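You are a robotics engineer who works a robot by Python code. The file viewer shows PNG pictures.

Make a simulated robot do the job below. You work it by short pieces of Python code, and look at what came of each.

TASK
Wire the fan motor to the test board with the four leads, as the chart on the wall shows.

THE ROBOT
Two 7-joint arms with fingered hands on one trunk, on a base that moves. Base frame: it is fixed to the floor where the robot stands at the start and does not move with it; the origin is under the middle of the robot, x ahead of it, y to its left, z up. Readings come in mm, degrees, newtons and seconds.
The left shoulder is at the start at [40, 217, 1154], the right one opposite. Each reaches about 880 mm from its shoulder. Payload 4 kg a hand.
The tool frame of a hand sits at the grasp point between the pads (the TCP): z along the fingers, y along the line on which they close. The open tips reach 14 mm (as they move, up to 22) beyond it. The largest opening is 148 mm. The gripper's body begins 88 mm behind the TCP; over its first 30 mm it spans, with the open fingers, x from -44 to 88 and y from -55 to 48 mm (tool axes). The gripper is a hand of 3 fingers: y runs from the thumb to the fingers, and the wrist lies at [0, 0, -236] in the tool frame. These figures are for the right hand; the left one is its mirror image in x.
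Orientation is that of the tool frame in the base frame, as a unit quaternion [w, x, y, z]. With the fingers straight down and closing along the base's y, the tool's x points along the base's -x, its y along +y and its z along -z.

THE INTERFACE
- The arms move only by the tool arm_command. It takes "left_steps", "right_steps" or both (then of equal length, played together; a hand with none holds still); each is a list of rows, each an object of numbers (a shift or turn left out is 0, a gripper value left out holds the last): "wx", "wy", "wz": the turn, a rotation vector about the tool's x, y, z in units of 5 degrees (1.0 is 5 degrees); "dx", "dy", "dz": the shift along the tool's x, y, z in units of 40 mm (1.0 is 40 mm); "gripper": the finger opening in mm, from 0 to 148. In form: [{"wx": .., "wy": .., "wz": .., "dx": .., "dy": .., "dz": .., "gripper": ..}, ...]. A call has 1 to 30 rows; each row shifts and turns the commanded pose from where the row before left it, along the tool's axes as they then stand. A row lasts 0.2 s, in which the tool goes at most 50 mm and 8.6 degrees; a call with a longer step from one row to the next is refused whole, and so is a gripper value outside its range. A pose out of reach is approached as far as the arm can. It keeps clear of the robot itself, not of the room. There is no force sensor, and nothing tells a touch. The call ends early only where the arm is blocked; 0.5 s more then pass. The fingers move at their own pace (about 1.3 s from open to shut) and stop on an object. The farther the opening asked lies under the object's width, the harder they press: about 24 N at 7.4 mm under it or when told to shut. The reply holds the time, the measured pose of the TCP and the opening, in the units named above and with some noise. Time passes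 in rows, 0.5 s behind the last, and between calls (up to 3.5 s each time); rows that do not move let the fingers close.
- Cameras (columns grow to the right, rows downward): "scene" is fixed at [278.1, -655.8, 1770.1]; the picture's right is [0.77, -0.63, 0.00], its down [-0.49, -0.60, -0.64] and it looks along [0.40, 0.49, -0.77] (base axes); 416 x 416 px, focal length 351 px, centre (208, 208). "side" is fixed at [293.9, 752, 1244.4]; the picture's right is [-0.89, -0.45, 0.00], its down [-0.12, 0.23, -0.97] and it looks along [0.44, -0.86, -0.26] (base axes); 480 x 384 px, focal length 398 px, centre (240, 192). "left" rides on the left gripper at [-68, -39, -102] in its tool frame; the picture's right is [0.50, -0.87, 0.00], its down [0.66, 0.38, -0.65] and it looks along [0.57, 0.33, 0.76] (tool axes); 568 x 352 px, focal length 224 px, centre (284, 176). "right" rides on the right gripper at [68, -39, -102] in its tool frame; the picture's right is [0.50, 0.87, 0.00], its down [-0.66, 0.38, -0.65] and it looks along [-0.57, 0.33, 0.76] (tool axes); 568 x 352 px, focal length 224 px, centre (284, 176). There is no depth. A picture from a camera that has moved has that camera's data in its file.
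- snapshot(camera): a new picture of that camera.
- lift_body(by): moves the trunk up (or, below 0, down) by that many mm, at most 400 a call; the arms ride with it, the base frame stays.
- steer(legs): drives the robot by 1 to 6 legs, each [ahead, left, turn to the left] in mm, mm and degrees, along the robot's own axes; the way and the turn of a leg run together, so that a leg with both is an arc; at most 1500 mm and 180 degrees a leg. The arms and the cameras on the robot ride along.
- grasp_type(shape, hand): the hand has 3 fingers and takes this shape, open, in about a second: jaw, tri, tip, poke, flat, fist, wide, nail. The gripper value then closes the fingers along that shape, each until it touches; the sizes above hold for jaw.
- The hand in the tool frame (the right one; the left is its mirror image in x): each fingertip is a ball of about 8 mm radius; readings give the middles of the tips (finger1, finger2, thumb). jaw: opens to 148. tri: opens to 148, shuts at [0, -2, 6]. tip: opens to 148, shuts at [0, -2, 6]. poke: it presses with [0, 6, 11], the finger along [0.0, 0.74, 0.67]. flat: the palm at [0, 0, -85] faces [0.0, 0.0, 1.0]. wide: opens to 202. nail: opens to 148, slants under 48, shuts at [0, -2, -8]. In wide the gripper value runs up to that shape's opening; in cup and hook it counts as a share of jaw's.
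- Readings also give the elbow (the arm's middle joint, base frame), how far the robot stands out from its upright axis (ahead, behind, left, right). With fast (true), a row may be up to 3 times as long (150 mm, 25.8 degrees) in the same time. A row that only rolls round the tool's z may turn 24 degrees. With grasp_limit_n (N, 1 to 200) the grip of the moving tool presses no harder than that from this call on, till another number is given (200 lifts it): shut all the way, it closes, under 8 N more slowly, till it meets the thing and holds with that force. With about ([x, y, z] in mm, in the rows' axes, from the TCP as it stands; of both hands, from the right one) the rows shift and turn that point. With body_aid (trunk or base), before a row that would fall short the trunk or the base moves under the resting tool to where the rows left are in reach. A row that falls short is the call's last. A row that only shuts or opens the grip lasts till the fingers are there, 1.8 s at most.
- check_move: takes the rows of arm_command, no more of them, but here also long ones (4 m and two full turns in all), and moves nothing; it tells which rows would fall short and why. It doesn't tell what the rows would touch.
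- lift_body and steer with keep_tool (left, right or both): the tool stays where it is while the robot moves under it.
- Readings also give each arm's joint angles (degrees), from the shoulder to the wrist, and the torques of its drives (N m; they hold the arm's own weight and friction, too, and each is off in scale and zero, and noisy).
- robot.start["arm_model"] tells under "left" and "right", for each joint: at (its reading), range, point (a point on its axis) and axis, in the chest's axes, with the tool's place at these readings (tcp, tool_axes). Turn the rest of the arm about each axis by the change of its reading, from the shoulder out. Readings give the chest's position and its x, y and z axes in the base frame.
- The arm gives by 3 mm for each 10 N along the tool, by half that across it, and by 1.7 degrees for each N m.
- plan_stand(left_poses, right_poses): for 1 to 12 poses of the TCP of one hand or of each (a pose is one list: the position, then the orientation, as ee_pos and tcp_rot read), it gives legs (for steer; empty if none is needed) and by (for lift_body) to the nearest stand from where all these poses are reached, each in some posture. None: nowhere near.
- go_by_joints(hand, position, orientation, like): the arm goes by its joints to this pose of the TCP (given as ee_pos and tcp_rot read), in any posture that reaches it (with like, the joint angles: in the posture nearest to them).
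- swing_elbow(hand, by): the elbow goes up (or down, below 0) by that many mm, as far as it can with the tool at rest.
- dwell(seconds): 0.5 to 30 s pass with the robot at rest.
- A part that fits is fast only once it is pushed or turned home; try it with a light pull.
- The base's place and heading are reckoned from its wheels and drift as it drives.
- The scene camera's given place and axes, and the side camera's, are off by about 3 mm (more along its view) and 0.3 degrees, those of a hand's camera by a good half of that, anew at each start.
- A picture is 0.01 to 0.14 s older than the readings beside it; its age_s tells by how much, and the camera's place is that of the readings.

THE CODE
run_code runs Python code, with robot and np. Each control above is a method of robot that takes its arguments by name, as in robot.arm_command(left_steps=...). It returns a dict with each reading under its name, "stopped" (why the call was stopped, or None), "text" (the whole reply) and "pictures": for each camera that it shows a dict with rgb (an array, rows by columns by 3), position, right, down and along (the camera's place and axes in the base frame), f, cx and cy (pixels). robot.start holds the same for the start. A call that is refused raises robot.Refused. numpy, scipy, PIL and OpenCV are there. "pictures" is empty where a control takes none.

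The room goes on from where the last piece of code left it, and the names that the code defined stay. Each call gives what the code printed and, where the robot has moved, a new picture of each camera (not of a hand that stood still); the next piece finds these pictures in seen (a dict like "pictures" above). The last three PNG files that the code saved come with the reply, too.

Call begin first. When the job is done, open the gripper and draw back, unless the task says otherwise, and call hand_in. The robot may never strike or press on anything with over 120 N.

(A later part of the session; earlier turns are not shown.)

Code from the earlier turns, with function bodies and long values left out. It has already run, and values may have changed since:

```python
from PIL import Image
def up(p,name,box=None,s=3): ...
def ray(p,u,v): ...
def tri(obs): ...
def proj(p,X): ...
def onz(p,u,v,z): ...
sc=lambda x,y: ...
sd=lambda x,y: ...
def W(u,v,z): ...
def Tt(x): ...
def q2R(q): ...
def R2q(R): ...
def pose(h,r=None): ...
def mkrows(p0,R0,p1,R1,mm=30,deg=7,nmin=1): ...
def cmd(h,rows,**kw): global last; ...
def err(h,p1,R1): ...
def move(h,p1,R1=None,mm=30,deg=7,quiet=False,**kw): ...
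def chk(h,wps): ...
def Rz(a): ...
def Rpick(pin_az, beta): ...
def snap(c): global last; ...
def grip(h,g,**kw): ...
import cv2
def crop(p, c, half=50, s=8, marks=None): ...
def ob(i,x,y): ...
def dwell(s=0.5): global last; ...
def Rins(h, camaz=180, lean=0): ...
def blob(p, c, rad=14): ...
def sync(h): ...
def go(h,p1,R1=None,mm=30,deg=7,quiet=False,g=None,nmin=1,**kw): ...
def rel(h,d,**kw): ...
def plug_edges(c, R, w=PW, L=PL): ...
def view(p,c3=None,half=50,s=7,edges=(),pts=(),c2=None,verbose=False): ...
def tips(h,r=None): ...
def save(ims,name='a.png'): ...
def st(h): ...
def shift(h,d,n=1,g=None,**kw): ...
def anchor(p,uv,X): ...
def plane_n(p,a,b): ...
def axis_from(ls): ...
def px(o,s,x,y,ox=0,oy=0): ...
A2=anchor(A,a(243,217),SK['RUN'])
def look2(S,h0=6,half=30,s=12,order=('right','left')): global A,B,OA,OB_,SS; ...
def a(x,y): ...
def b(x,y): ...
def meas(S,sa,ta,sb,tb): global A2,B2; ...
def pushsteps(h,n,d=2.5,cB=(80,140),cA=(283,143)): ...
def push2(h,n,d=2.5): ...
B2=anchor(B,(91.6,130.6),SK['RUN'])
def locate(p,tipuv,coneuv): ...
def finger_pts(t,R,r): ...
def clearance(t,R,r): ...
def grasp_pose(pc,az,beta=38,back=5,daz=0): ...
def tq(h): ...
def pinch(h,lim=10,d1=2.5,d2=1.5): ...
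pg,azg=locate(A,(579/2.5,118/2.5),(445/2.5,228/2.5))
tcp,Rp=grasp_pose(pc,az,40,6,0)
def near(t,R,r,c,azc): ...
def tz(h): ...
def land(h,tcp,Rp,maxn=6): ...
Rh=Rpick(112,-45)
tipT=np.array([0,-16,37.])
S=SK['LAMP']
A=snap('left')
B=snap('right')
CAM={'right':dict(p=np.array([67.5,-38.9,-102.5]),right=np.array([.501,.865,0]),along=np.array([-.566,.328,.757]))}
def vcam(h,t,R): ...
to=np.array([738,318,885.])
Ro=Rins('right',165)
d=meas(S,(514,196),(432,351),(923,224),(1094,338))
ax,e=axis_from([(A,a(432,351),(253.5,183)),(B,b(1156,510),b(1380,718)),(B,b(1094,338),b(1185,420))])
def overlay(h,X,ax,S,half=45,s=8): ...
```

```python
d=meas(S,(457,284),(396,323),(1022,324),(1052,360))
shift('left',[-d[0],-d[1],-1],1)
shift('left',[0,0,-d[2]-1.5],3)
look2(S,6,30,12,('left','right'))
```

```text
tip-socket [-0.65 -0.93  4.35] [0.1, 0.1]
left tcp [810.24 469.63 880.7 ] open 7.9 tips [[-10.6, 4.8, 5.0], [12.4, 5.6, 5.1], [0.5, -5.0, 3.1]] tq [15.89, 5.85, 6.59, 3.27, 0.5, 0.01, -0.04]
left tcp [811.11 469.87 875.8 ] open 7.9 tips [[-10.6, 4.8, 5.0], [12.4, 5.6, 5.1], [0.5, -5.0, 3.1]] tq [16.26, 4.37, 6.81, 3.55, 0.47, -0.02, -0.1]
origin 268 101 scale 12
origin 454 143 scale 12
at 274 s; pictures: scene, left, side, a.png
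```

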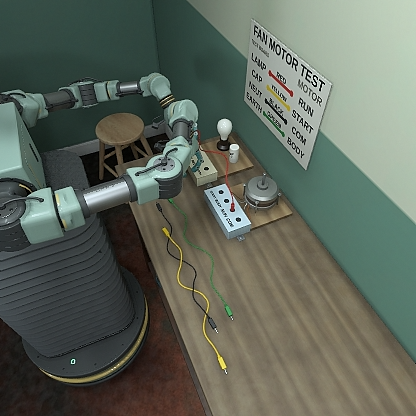

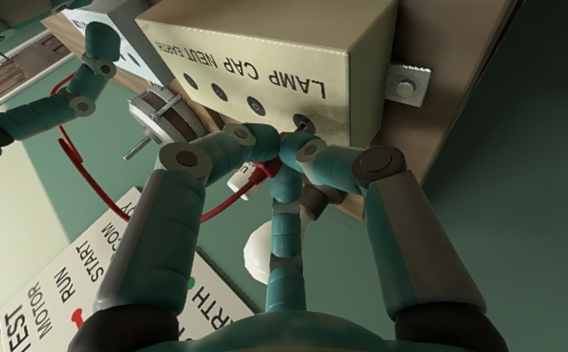

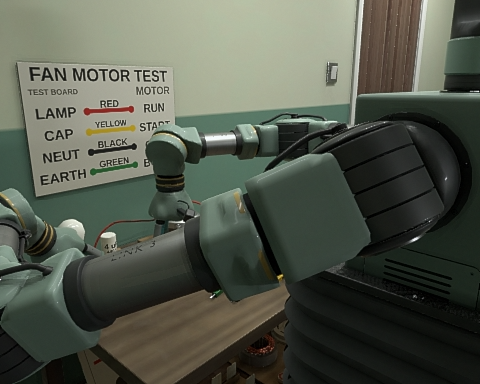

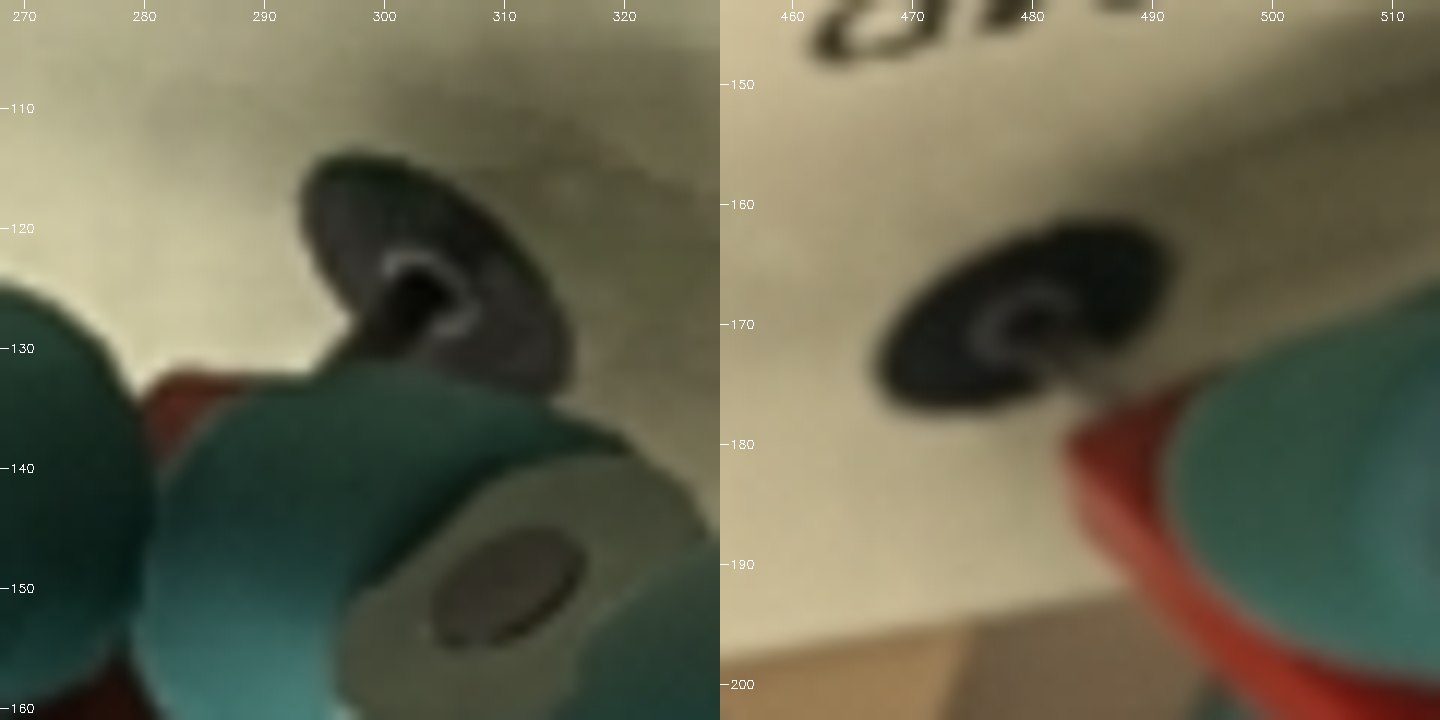

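```python
def pushin(h,S,n=5,d=2.5):
    o='left' if h=='right' else 'right';ims=[]
    for i in range(n):
        shift(h,[0,0,-d],2)
        if i in(1,n-2,n-1):
            A=snap(h);B=snap(o)
            ims.append(np.vstack([view(A,None,40,6,c2=(284,145)),view(B,S+[0,0,18],40,6)]))
    save(ims)
pushin('left',S,6)
```

```text
left tcp [811.72 470.26 873.8 ] open 7.9 tips [[-10.6, 4.8, 5.0], [12.4, 5.6, 5.1], [0.5, -5.0, 3.1]] tq [15.21, 4.57, 5.42, 3.45, 0.27, 0.2, -0.13]
left tcp [810.79 469.89 872.4 ] open 7.9 tips [[-10.4, 5.7, 5.0], [11.3, 6.8, 5.4], [0.5, -5.0, 3.1]] tq [13.86, 5.33, 5.22, 3.63, 0.05, 0.25, -0.12]
origin 244 105 scale 6
origin 454 143 scale 6
left tcp [810.96 469.31 868.8 ] open 7.5 tips [[-10.4, 5.8, 5.4], [11.3, 6.8, 5.4], [0.5, -5.0, 3.1]] tq [13.87, 5.04, 5.01, 2.74, 0.13, 0.24, -0.12]
left tcp [812.49 470.48 867.2 ] open 7.6 tips [[-10.4, 5.8, 5.4], [11.3, 6.8, 5.4], [0.5, -5.0, 3.1]] tq [12.61, 4.97, 3.96, 2.93, -0.11, 0.25, 0.0]
left tcp [812.1  470.05 867.1 ] open 8.2 tips [[-9.4, 6.2, 5.7], [11.3, 6.9, 4.4], [0.3, -4.1, 2.9]] tq [11.38, 5.05, 3.11, 2.62, -0.5, 0.39, -0.16]
origin 244 105 scale 6
origin 455 143 scale 6
left tcp [810.78 470.3  864.9 ] open 8.3 tips [[-9.4, 6.2, 5.7], [12.2, 8.1, 4.6], [0.3, -4.1, 2.9]] tq [10.13, 4.3, 2.47, 2.02, -0.61, 0.47, -0.12]
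origin 244 105 scale 6
origin 454 143 scale 6
at 279 s; pictures: scene, left, side, a.png
```

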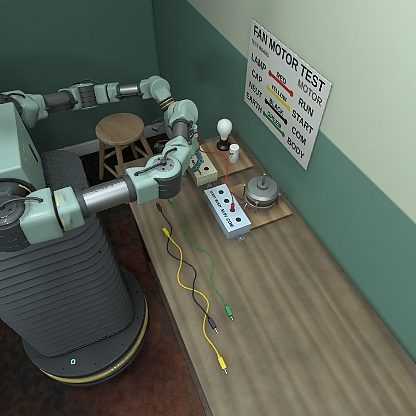

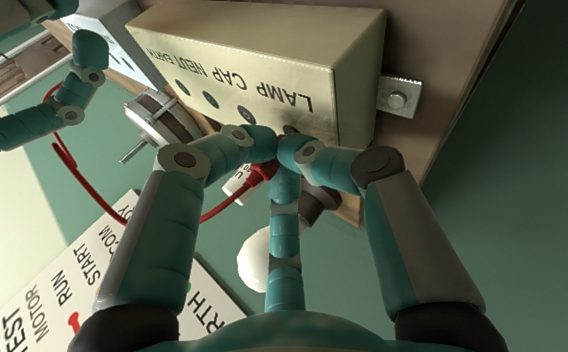

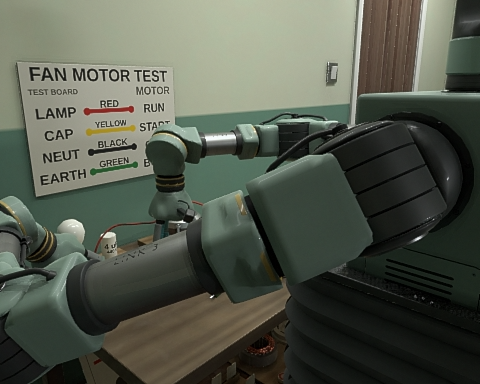

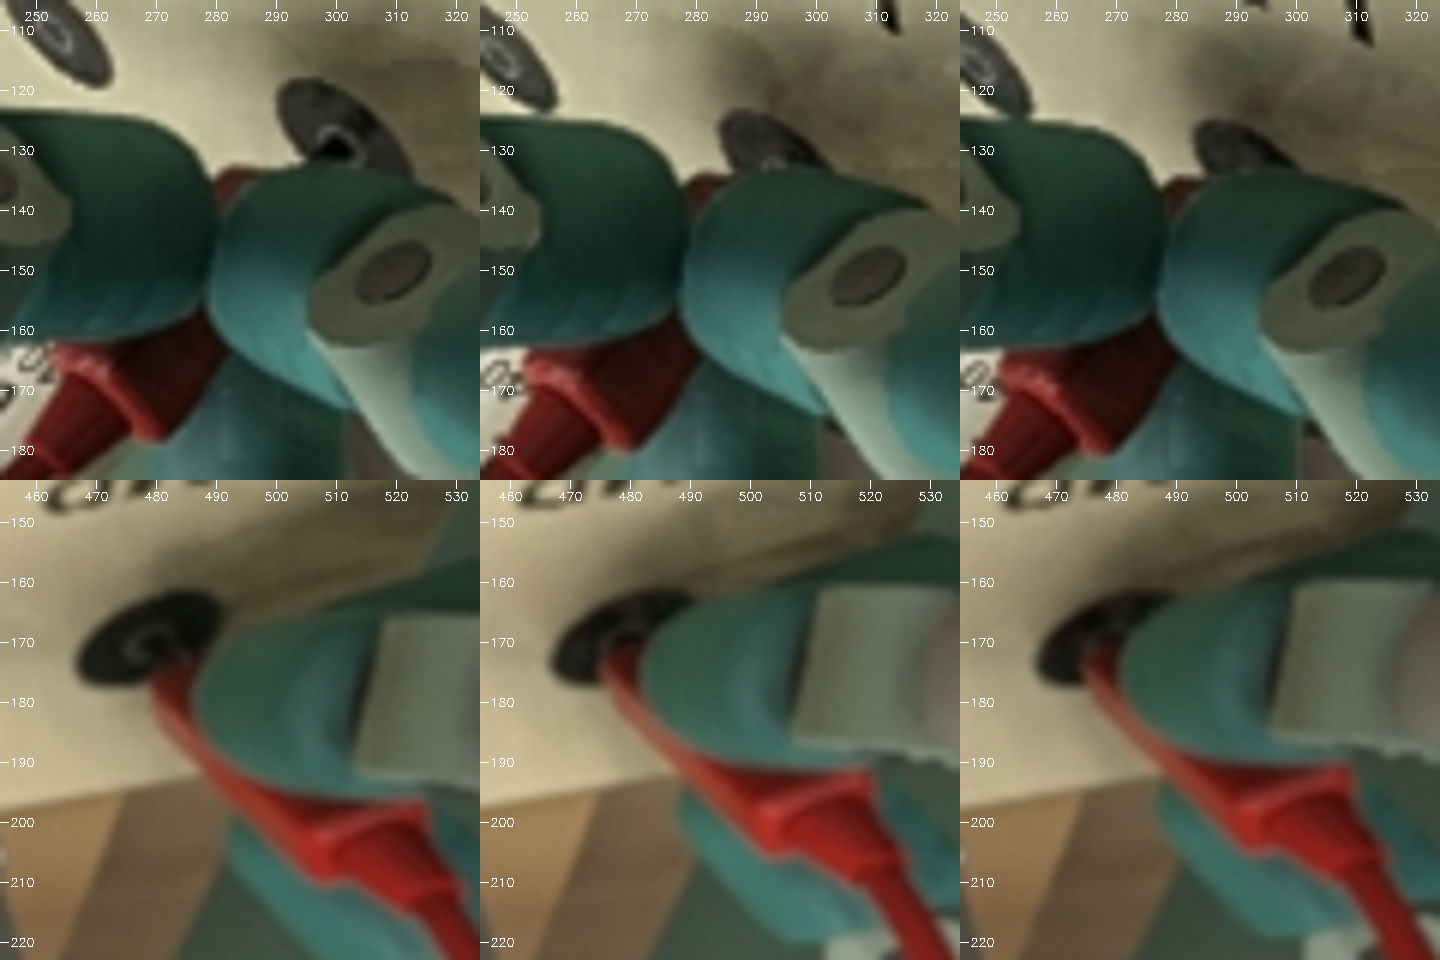

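```python
def dirv(az): return np.array([np.cos(np.radians(az)),np.sin(np.radians(az)),0])
def regrip(h,S,phi,phi2=None,relieve=5):
    phi2=phi if phi2 is None else phi2
    dd=dirv(phi)
    shift(h,[0,0,relieve],2)
    grip(h,15)
    shift(h,dd*3+[0,0,9],2)
    grip(h,30)
    move(h,S+[0,0,44]+dd*4,Rpick((phi+phi2)/2,-24),mm=5,deg=5)
    move(h,S+[0,0,38]+dirv(phi2)*2,Rpick(phi2,0),mm=5,deg=5)
    dwell()
    move(h,S+[0,0,33]+dirv(phi2)*2,Rpick(phi2,0),mm=5)
    dwell();A=snap(h);B=snap('left' if h=='right' else 'right')
    up(np.hstack([A['rgb'],B['rgb']]),'b.png',None,1.3)
    save([view(A,None,45,8,(),tips(h)+[S+[0,0,27]],c2=(284,145))])
regrip('left',S,112)
```

```text
left tcp [811.46 471.54 865.6 ] open 8.3 tips [[-9.4, 6.2, 5.7], [12.0, 7.6, 4.7], [0.3, -4.3, 3.7]] tq [14.21, 5.9, 5.22, 3.12, -0.21, 0.23, -0.02]
left open 13.5 [[-13.0, 7.2, 5.0], [15.0, 8.1, 4.8], [-0.5, -6.9, 4.1]]
left tcp [811.05 473.71 874.3 ] open 12.7 tips [[-14.6, 9.3, 5.1], [12.2, 6.5, 4.8], [-0.5, -6.9, 4.1]] tq [17.03, 5.81, 6.62, 4.68, 0.74, 0.38, -0.19]
left open 30.7 [[-19.7, 11.4, 5.7], [19.7, 12.3, 6.4], [-0.5, -23.0, 6.1]]
left at [814.55 462.23 887.3 ] err [-0.45  1.08  0.5 ] [0.15 0.03 0.38]
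left at [815.11 462.08 882.3 ] err [-0.26 -0.62 -0.5 ] [ 0.    0.   -0.07]
left at [814.73 461.96 877.5 ] err [ 0.12 -0.51 -0.7 ] [0.   0.   0.04]
origin 239 100 scale 8
at 288 s; pictures: scene, left, side, b.png, a.png
```

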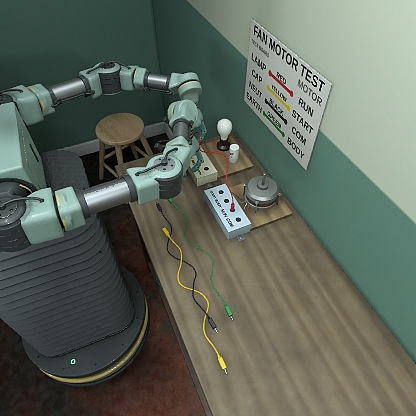

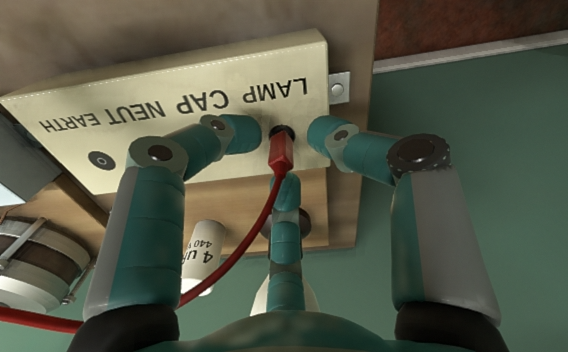

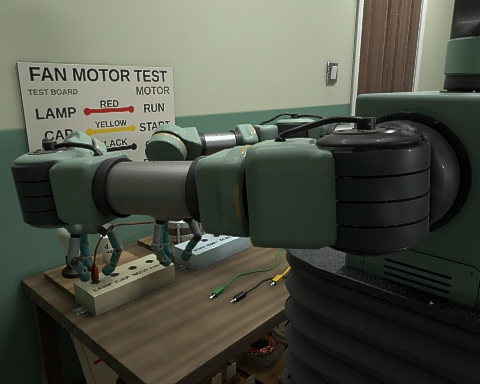

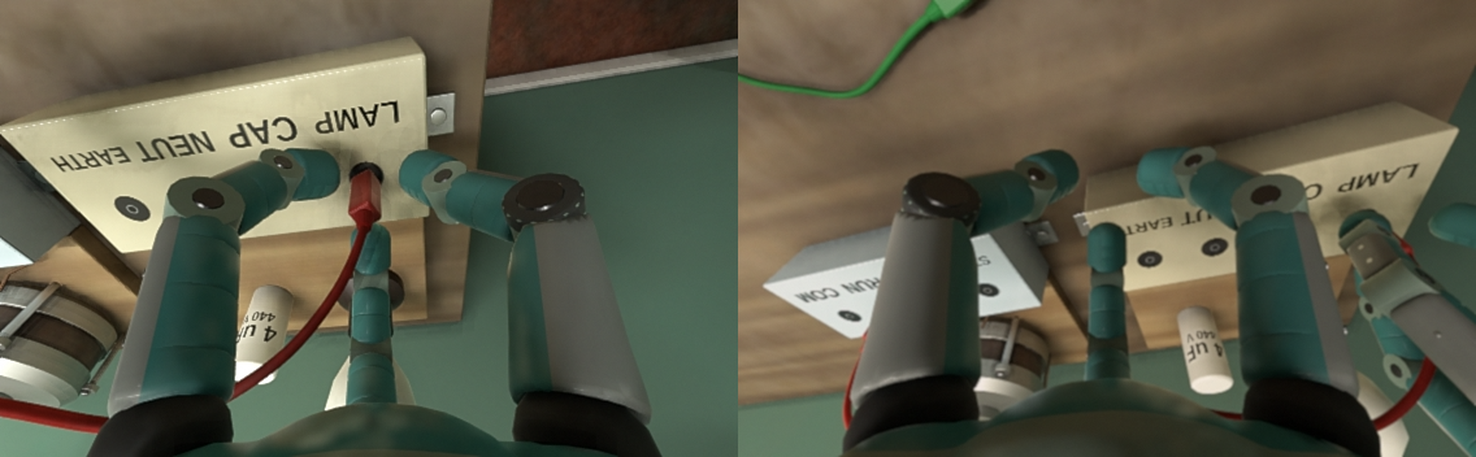

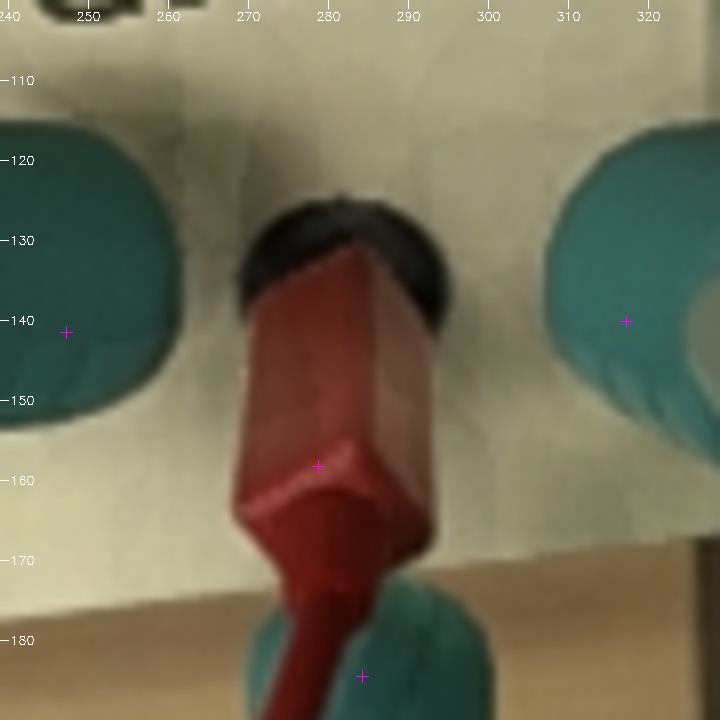

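```python
def home(h,n=9,d=2.5,lim=22,maxdrop=13.5):
    cmd(h,[{'gripper':0}],grasp_limit_n=lim);dwell();st(h)
    q0=tq(h);z0=pose(h)[0][2];ims=[];log=[]
    for i in range(n):
        t,R=pose(h);dd=R.T@np.array([0,0,-d])/40/2
        cmd(h,[dict(dx=float(dd[0]),dy=float(dd[1]),dz=float(dd[2]))]*2)
        log.append((round(float(z0-pose(h)[0][2]),1),round(q0-tq(h),1)))
        if i%2==0 or i==n-1:
            A=snap(h);ims.append(np.array(Image.fromarray(A['rgb']).crop((255,115,315,185)).resize((240,280),Image.BICUBIC)))
        if q0-tq(h)>maxdrop:break
    print('travel,torque drop',log);st(h);save(ims);return d*len(log)-log[-1][0]
back=home('left',10)
```

```text
left tcp [814.   462.69 875.7 ] open 7.8 tips [[-9.2, 5.2, 5.0], [13.4, 5.6, 4.5], [0.1, -6.1, 3.7]] tq [22.97, -0.21, 7.82, 2.95, 0.29, 0.16, -0.11]
travel,torque drop [(0.3, 5.0), (0.6, 7.1), (0.8, 8.5), (1.5, 10.1), (1.4, 12.1), (5.5, 11.3), (5.8, 12.3), (6.5, 14.0)]
left tcp [813.35 463.13 869.2 ] open 9.4 tips [[-8.9, 3.7, 3.7], [12.7, 4.4, 4.3], [0.3, -7.0, 3.9]] tq [8.93, -1.29, 1.82, 1.58, 0.23, -0.33, -0.05]
at 298 s; pictures: scene, left, side, a.png
```

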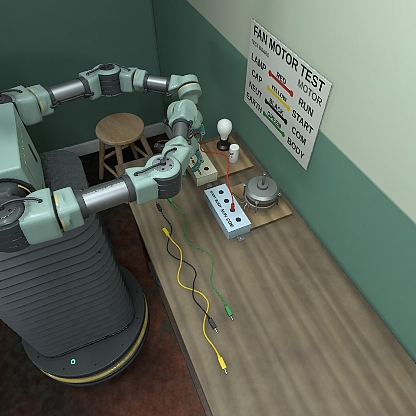

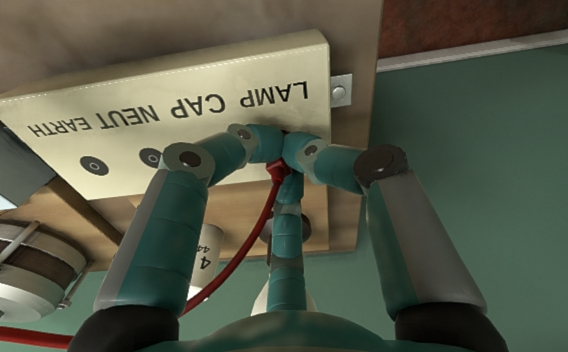

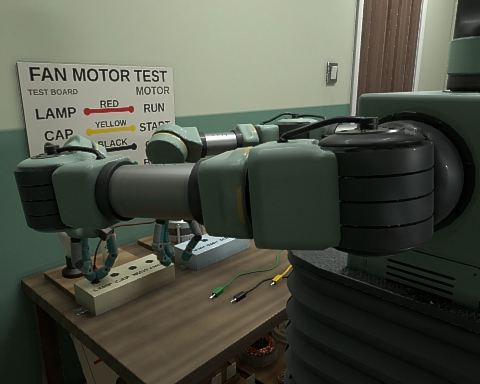

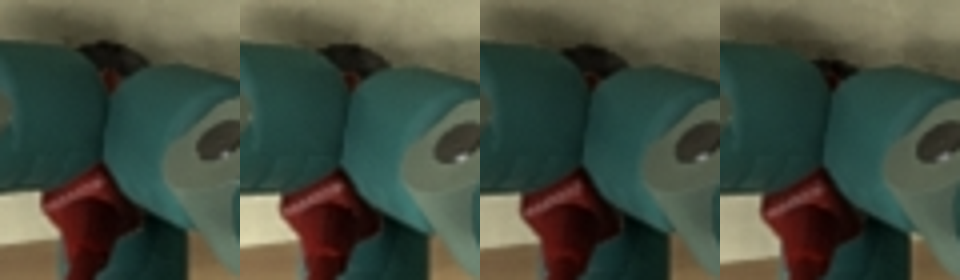

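```python
def unhand(h,S,phi,back,look=True):
    shift(h,[0,0,back],4)
    grip(h,32);dwell()
    shift(h,[0,0,8],2);dd=dirv(phi)
    move(h,S+[0,0,46]+dd*4,Rpick(phi,-22),mm=5,deg=5)
    move(h,S+[0,0,42]+dd*18,Rpick(phi,-42),mm=5,deg=5)
    dwell();A=snap(h);B=snap('left' if h=='right' else 'right')
    save([view(A,S+[0,0,12],45,8),view(B,S+[0,0,12],45,8)])
shift('left',[0,0,-2.5],2)
unhand('left',S,112,back+1)
```

```text
left tcp [813.23 463.2  868.9 ] open 9.7 tips [[-8.9, 3.7, 3.7], [12.7, 4.4, 4.3], [0.3, -7.0, 3.9]] tq [7.27, -0.94, 0.87, 1.8, 0.33, -0.03, -0.14]
left tcp [814.59 461.72 870.7 ] open 9.2 tips [[-8.9, 3.7, 3.7], [12.7, 4.4, 4.3], [0.3, -7.0, 3.9]] tq [19.6, 0.17, 5.66, 2.29, 0.33, 0.43, -0.13]
left open 31.2 [[-20.7, 11.4, 5.6], [21.4, 12.7, 6.0], [0.4, -24.0, 6.2]]
left tcp [813.94 462.16 878.3 ] open 32.6 tips [[-20.0, 11.5, 6.3], [21.4, 12.7, 6.0], [0.4, -24.0, 6.2]] tq [20.27, 0.94, 5.77, 1.16, 0.05, 0.37, -0.14]
left at [814.39 464.57 889.  ] err [-0.29 -1.27  0.8 ] [ 0.13  0.15 -0.09]
left at [808.9  475.38 885.  ] err [-0.05  0.91  0.8 ] [-0.14 -0.3  -0.05]
origin 247 84 scale 8
origin 443 135 scale 8
at 305 s; pictures: scene, left, side, a.png
```

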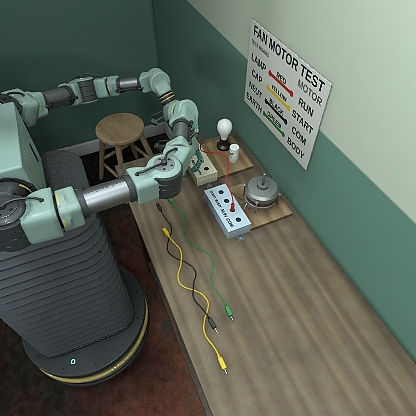

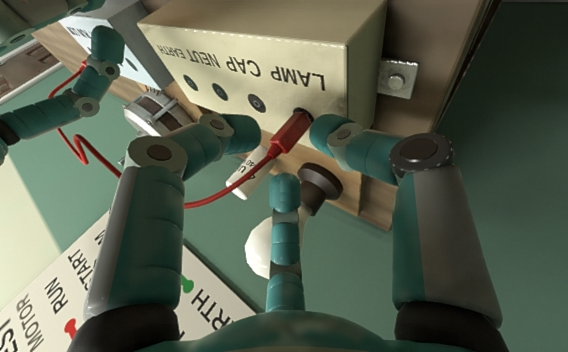

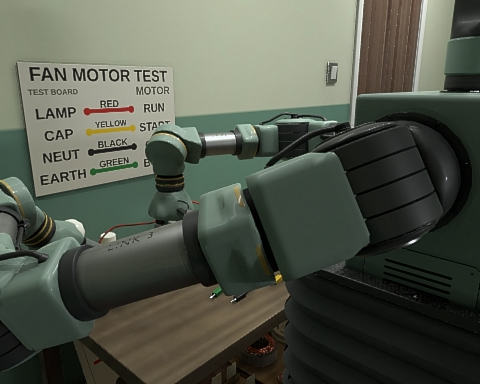

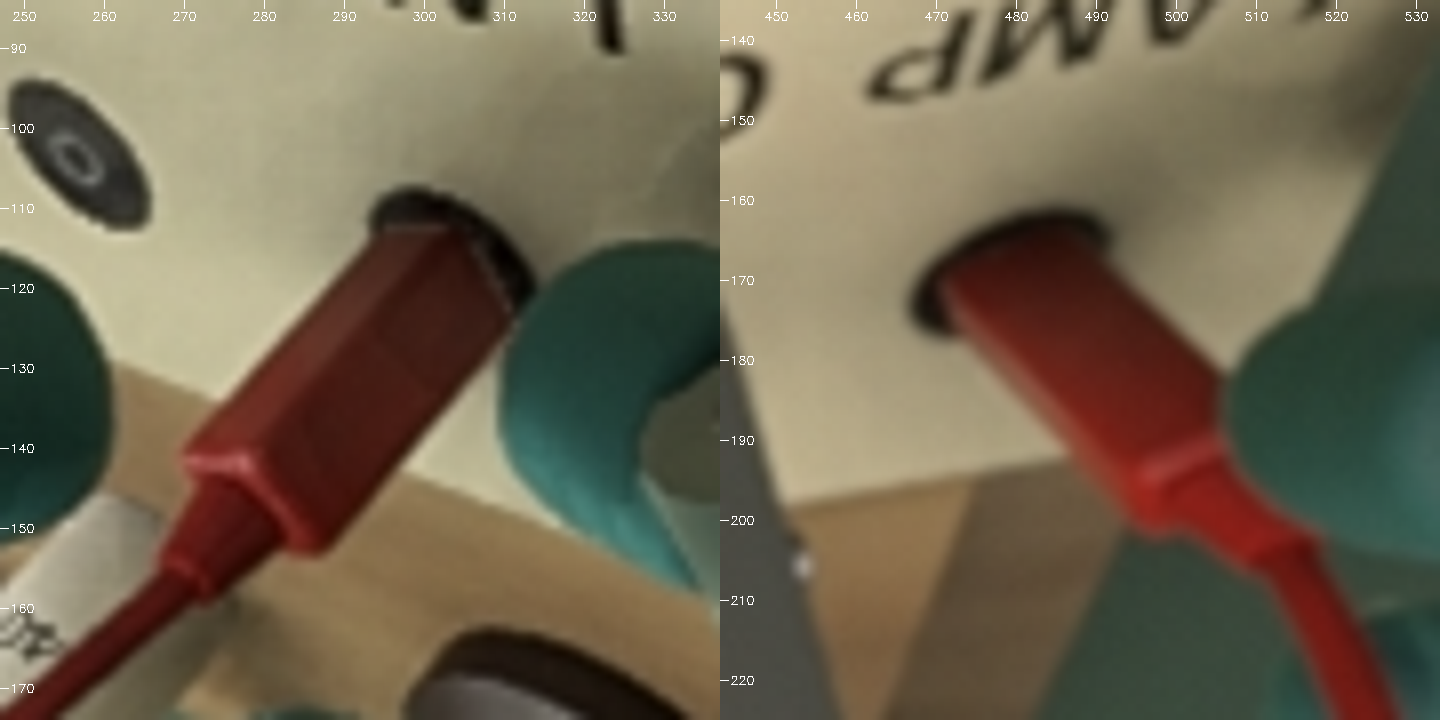

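```python
shift('left',dirv(112)*50+[0,0,40],5)
move('right',[660,150,960],Rins('right',180))
move('left',[690,500,990],Rpick(112,-20))
move('left',[660,420,960],Rins('left',180))
grip('left',100);grip('right',100);dwell()
A=snap('left');B=snap('right');up(np.vstack([A['rgb'],B['rgb']]),'a.png',None,2)
```

```text
left tcp [789.6  520.92 926.5 ] open 32.6 tips [[-20.0, 11.5, 6.3], [21.4, 12.7, 6.0], [0.4, -24.0, 6.2]] tq [15.85, 4.7, 6.57, 2.57, 0.41, 0.27, -0.13]
right at [658.9  149.93 961.8 ] err [ 1.1   0.07 -1.8 ] [ 0.37  0.19 -0.1 ]
left at [689.69 499.66 991.  ] err [ 0.31  0.34 -1.  ] [-0.16  0.34 -0.47]
left at [659.81 422.12 959.3 ] err [ 0.19 -2.12  0.7 ] [ 0.2  -0.17  0.45]
left open 97.7 [[-49.6, 28.1, 6.1], [50.6, 29.1, 6.0], [0.2, -56.4, 5.6]]
right open 97.6 [[50.0, 28.2, 6.3], [-49.7, 29.5, 5.8], [0.5, -57.2, 6.0]]
at 315 s; pictures: scene, right, left, side, a.png
```

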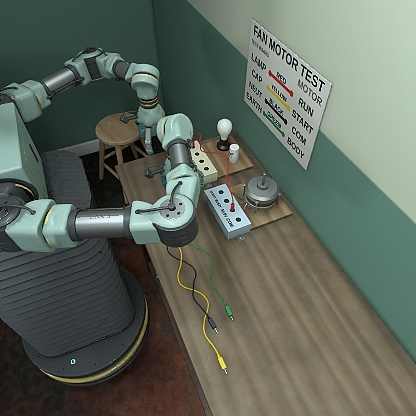

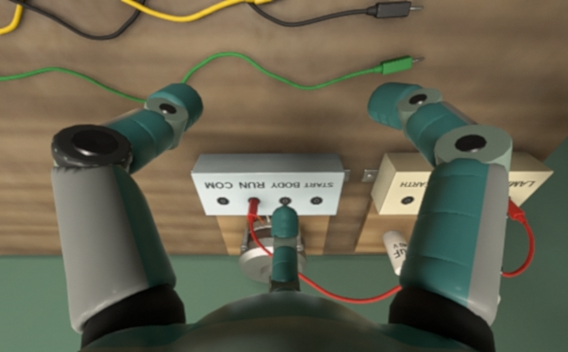

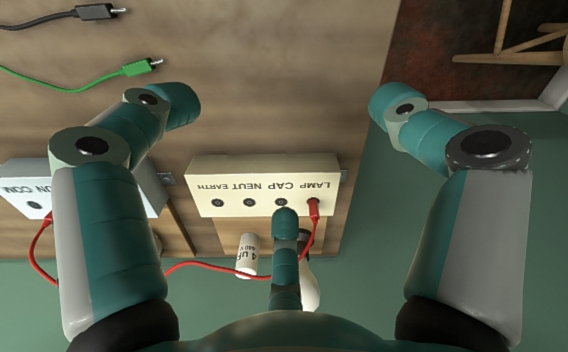

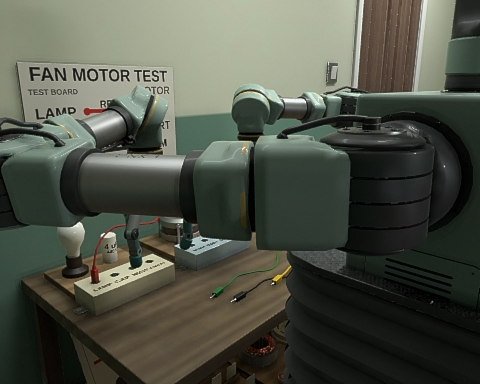

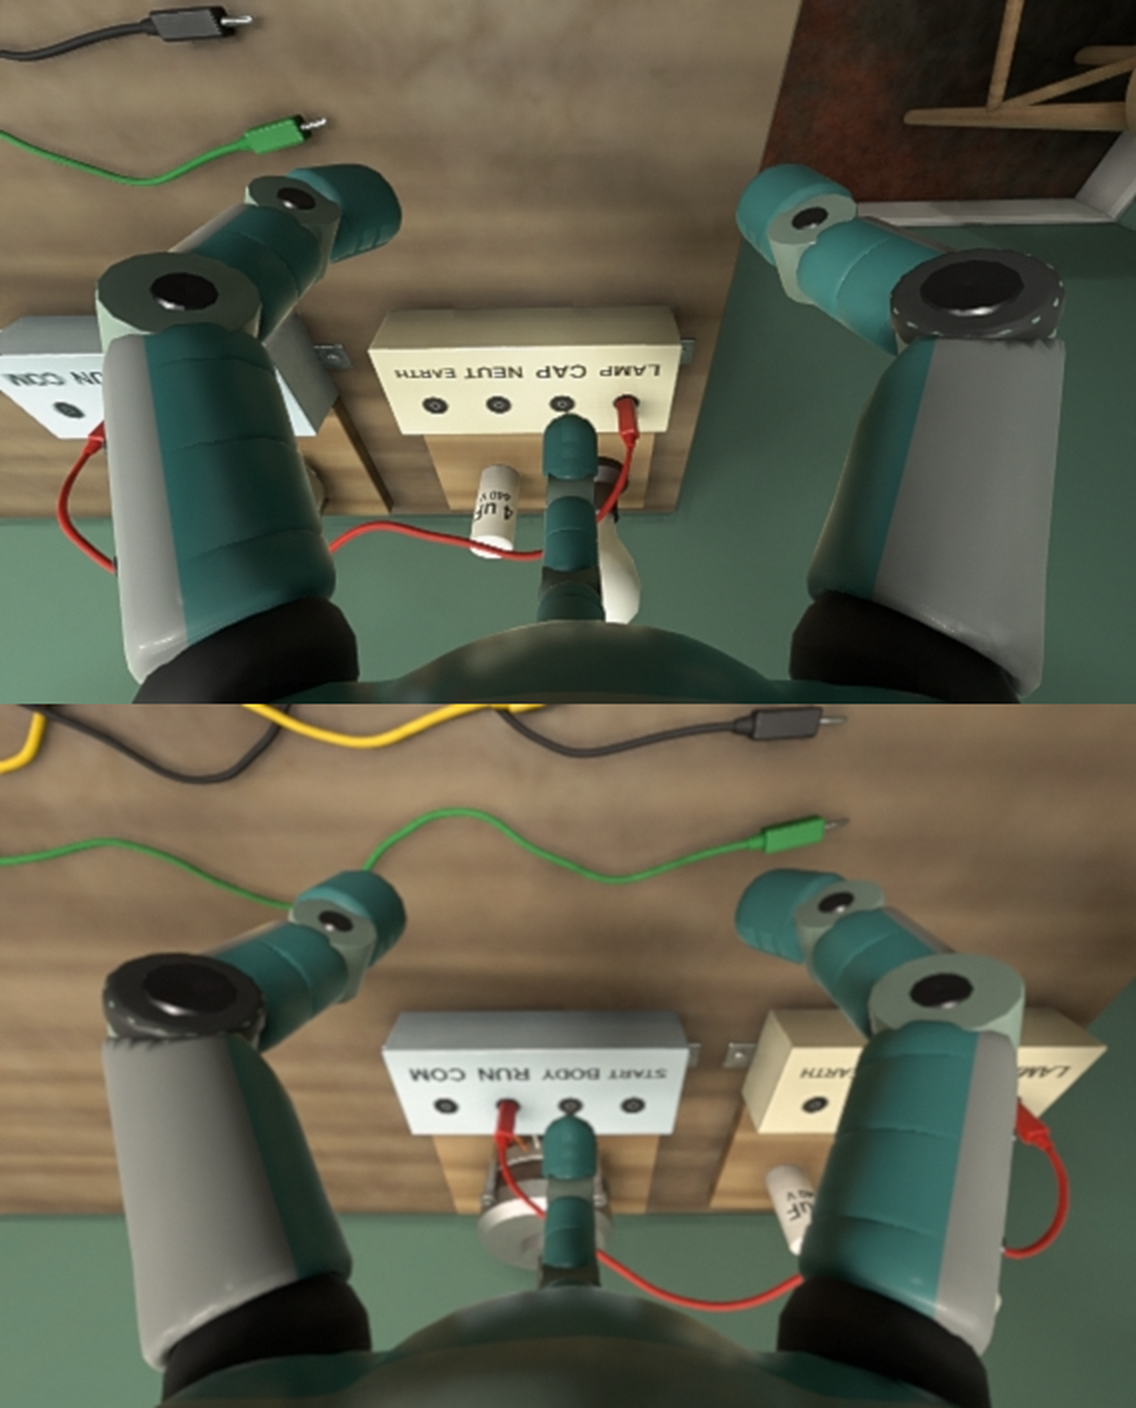

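```python
def cmask(rgb,col):
    h=cv2.cvtColor(rgb,cv2.COLOR_RGB2HSV).astype(int);H,Sa,Va=h[...,0],h[...,1],h[...,2]
    if col=='red':return ((H<7)|(H>172))&(Sa>120)&(Va>50)
    if col=='green':return (H>48)&(H<73)&(Sa>110)&(Va>45)
    if col=='yellow':return (H>19)&(H<32)&(Sa>160)&(Va>90)
def projN(p,X):
    d=X-p['position'];z=d@p['along'];return np.c_[p['cx']+p['f']*(d@p['right'])/z,p['cy']+p['f']*(d@p['down'])/z],z
def cord3d(ps,col,vs,k=3):
    DT=[cv2.distanceTransform((~cmask(p['rgb'],col)).astype(np.uint8),cv2.DIST_L2,3) for p in ps]
    uu,zz=np.meshgrid(np.arange(700,980,2.),np.arange(800,1030,2.))
    for v in vs:
        X=np.c_[uu.ravel(),np.full(uu.size,v),zz.ravel()];C=[]
        for p,D in zip(ps,DT):
            q,z=projN(p,X);i=np.clip(q.astype(int),0,[D.shape[1]-1,D.shape[0]-1]);ok=(q>=0).all(1)&(q[:,0]<D.shape[1])&(q[:,1]<D.shape[0])&(z>0)
            C.append(np.where(ok,np.minimum(D[i[:,1],i[:,0]]*z/p['f'],15),15))
        C=np.array(C);c=C.sum(0);j=np.argmin(c);print(X[j],C[:,j].round(0))
Sc=snap('scene');Sd=snap('side')
cord3d([A,B,Sc,Sd],'red',range(110,460,25))
```

```text
[818. 110. 874.] [ 1.  0.  0. 15.]
[816. 135. 930.] [ 0.  0.  0. 15.]
[824. 160. 948.] [ 0.  5.  0. 15.]
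[970. 185. 882.] [15.  0. 15.  0.]
[976. 210. 868.] [ 0. 15. 15.  0.]
[938. 235. 884.] [ 0. 15. 15.  0.]
[876. 260. 908.] [ 5. 15.  0.  0.]
[886. 285. 902.] [ 0. 15.  0.  6.]
[820. 310. 936.] [ 0. 15.  0.  2.]
[750. 335. 976.] [ 0.  0. 15.  4.]
[780. 360. 964.] [1. 1. 0. 9.]
[818. 385. 950.] [ 0.  0. 12.  0.]
[820. 410. 948.] [4. 4. 0. 2.]
[828. 435. 926.] [2. 0. 0. 3.]
at 315 s; pictures: none, as the robot has not moved
```

```python
move('right',[590,80,900],Rins('right',180,-25));dwell();A=snap('right')
move('right',[590,-130,900],Rins('right',180,-25));dwell();B=snap('right')
up(np.vstack([A['rgb'],B['rgb']]),'a.png',None,2.2)
```

```text
right at [589.46  80.08 899.2 ] err [ 0.54 -0.08  0.8 ] [-0.26 -0.35 -0.22]
right at [ 590.6  -129.94  899.9 ] err [-0.6  -0.06  0.1 ] [ 0.27  0.05 -0.23]
at 321 s; pictures: scene, right, side, a.png
```

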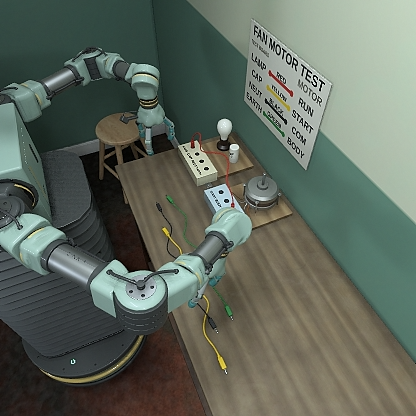

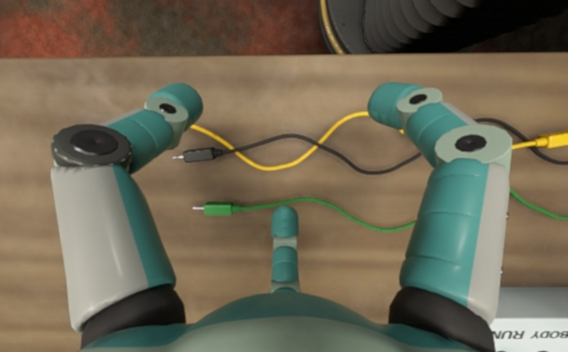

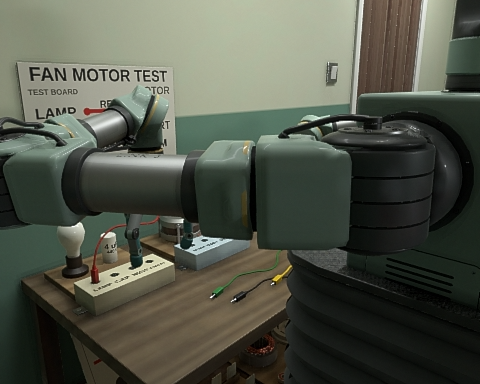

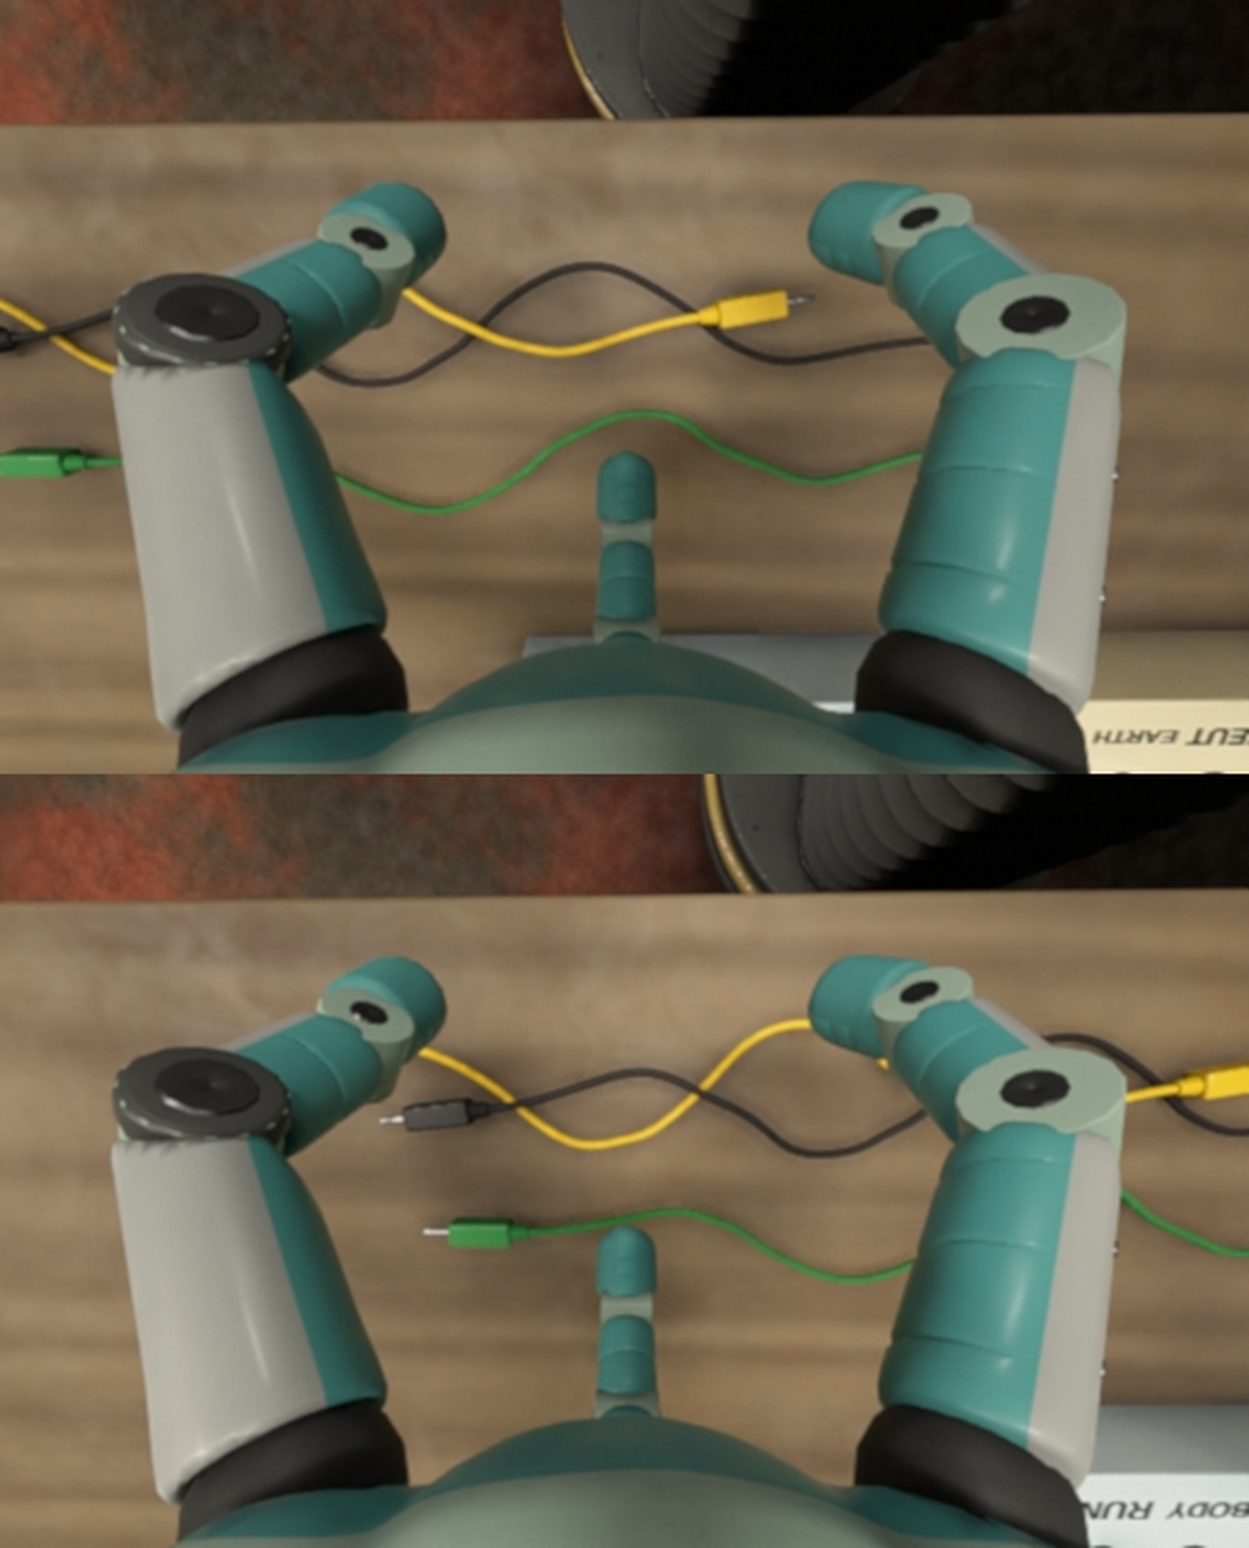

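```python
move('right',[640,-120,980],Rins('right',200))
grip('left',45)
chk('left',[([600,250,890],Rpick(90,5)),([600,245,817],Rpick(90,40))])
move('left',[600,250,885],Rpick(90,5));dwell()
A=snap('left');up(A,'b.png',None,2);OA=tuple(np.round(proj(A,[600,247,805])).astype(int)-45);SS=8
save([view(A,[600,247,805],45,8)])
```

```text
right at [ 638.87 -120.89  982.1 ] err [ 1.13  0.89 -2.1 ] [0.   0.   0.13]
left open 44.5 [[-26.2, 14.6, 6.0], [26.6, 14.8, 5.7], [-0.2, -29.5, 6.2]]
every row is in reach
left fingertips at the last pose, as now bent (base frame): [[618.0, 69.0, 801.0], [668.0, 55.0, 801.0], [652.0, 95.0, 830.0]]
left at [599.41 249.28 882.1 ] err [0.59 0.72 2.9 ] [-0.45  0.05 -0.22]
origin 230 67 scale 8
at 327 s; pictures: scene, right, left, side, b.png, a.png
```

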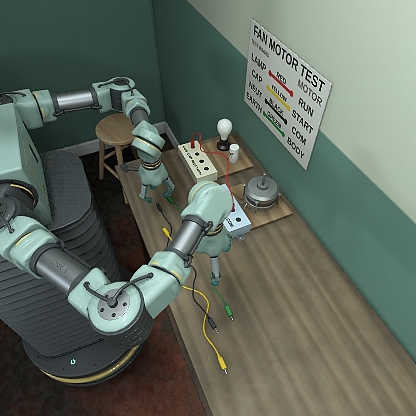

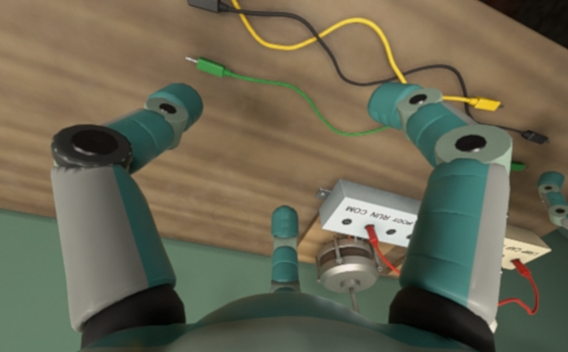

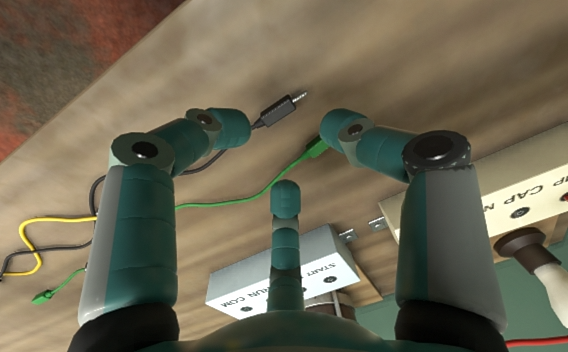

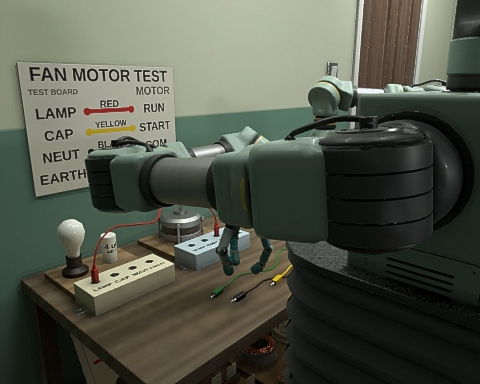

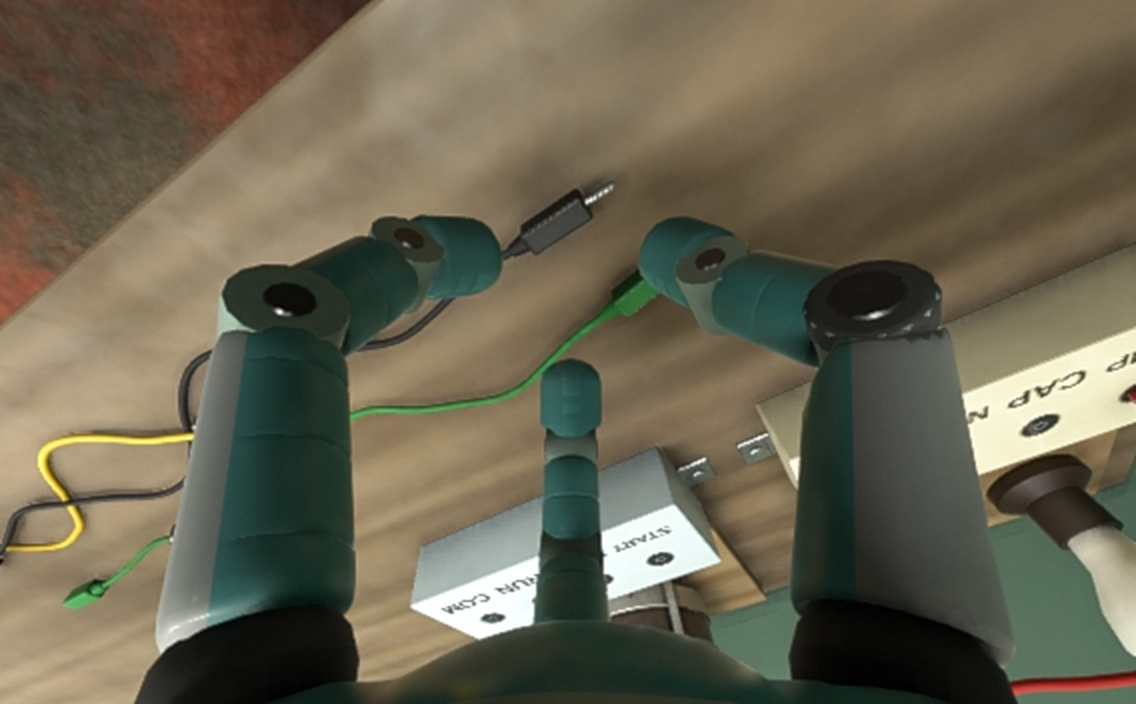

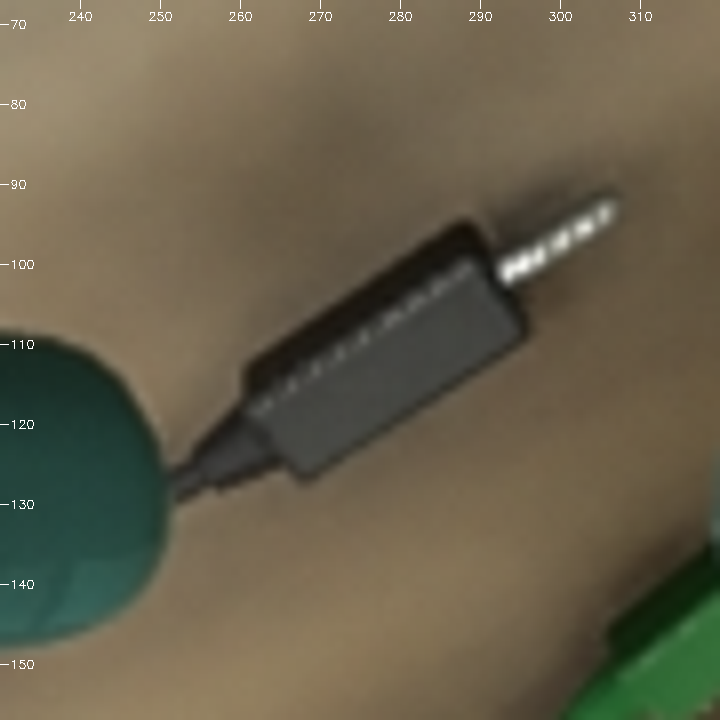

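```python
pc,az=locate(A,a(620,203),a(200,472))
def approach(h,pc,az,beta=40,back=6.5):
    global tcp,Rp
    tcp,Rp=grasp_pose(pc,az,beta,back,0);print('box clearance',clearance(tcp,Rp,20))
    grip(h,27)
    move(h,tcp+[0,0,50],Rp,mm=15)
    move(h,tcp+[0,0,14],Rp,mm=8);dwell()
    A=snap(h);return view(A,None,60,4,plug_edges(pc,Rz(az)),tips(h),c2=(284,150))
def pick(h,lift=24):
    ims=[]
    land(h,tcp,Rp)
    ims.append(view(snap(h),None,60,4,(),(),c2=(284,150)))
    cmd(h,[{'gripper':0}],grasp_limit_n=3);dwell(1);st(h);tz(h)
    shift(h,[0,0,-3],2);tz(h)
    shift(h,[0,0,-2],2);tz(h)
    cmd(h,[{'gripper':0}],grasp_limit_n=10);dwell();st(h);tz(h)
    ims.append(view(snap(h),None,60,4,(),(),c2=(284,150)))
    shift(h,[0,0,14],5);dwell()
    shift(h,[0,0,lift-14],3);dwell(1);st(h);tz(h)
    ims.append(view(snap(h),None,60,4,(),(),c2=(284,150)))
    save(ims)
v=approach('left',pc,az);print('green clearance',near(tcp,Rp,20,pg,azg));save([v],'b.png')
```

```text
centre [600.85 248.96 805.  ] az 92.1 len 52.5
box clearance (np.float64(107.5), 0, np.float64(2.0), 0)
left open 26.4 [[-15.7, 9.4, 4.4], [14.3, 8.5, 4.8], [0.1, -18.3, 4.9]]
left at [601.77 242.88 868.6 ] err [-0.78  2.31 -1.6 ] [ 0.07 -0.05  0.37]
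left at [602.21 247.48 831.4 ] err [-1.23 -2.29 -0.4 ] [ 0.08 -0.08  0.11]
origin 224 90 scale 4
green clearance 8.8
at 331 s; pictures: scene, left, side, b.png
```

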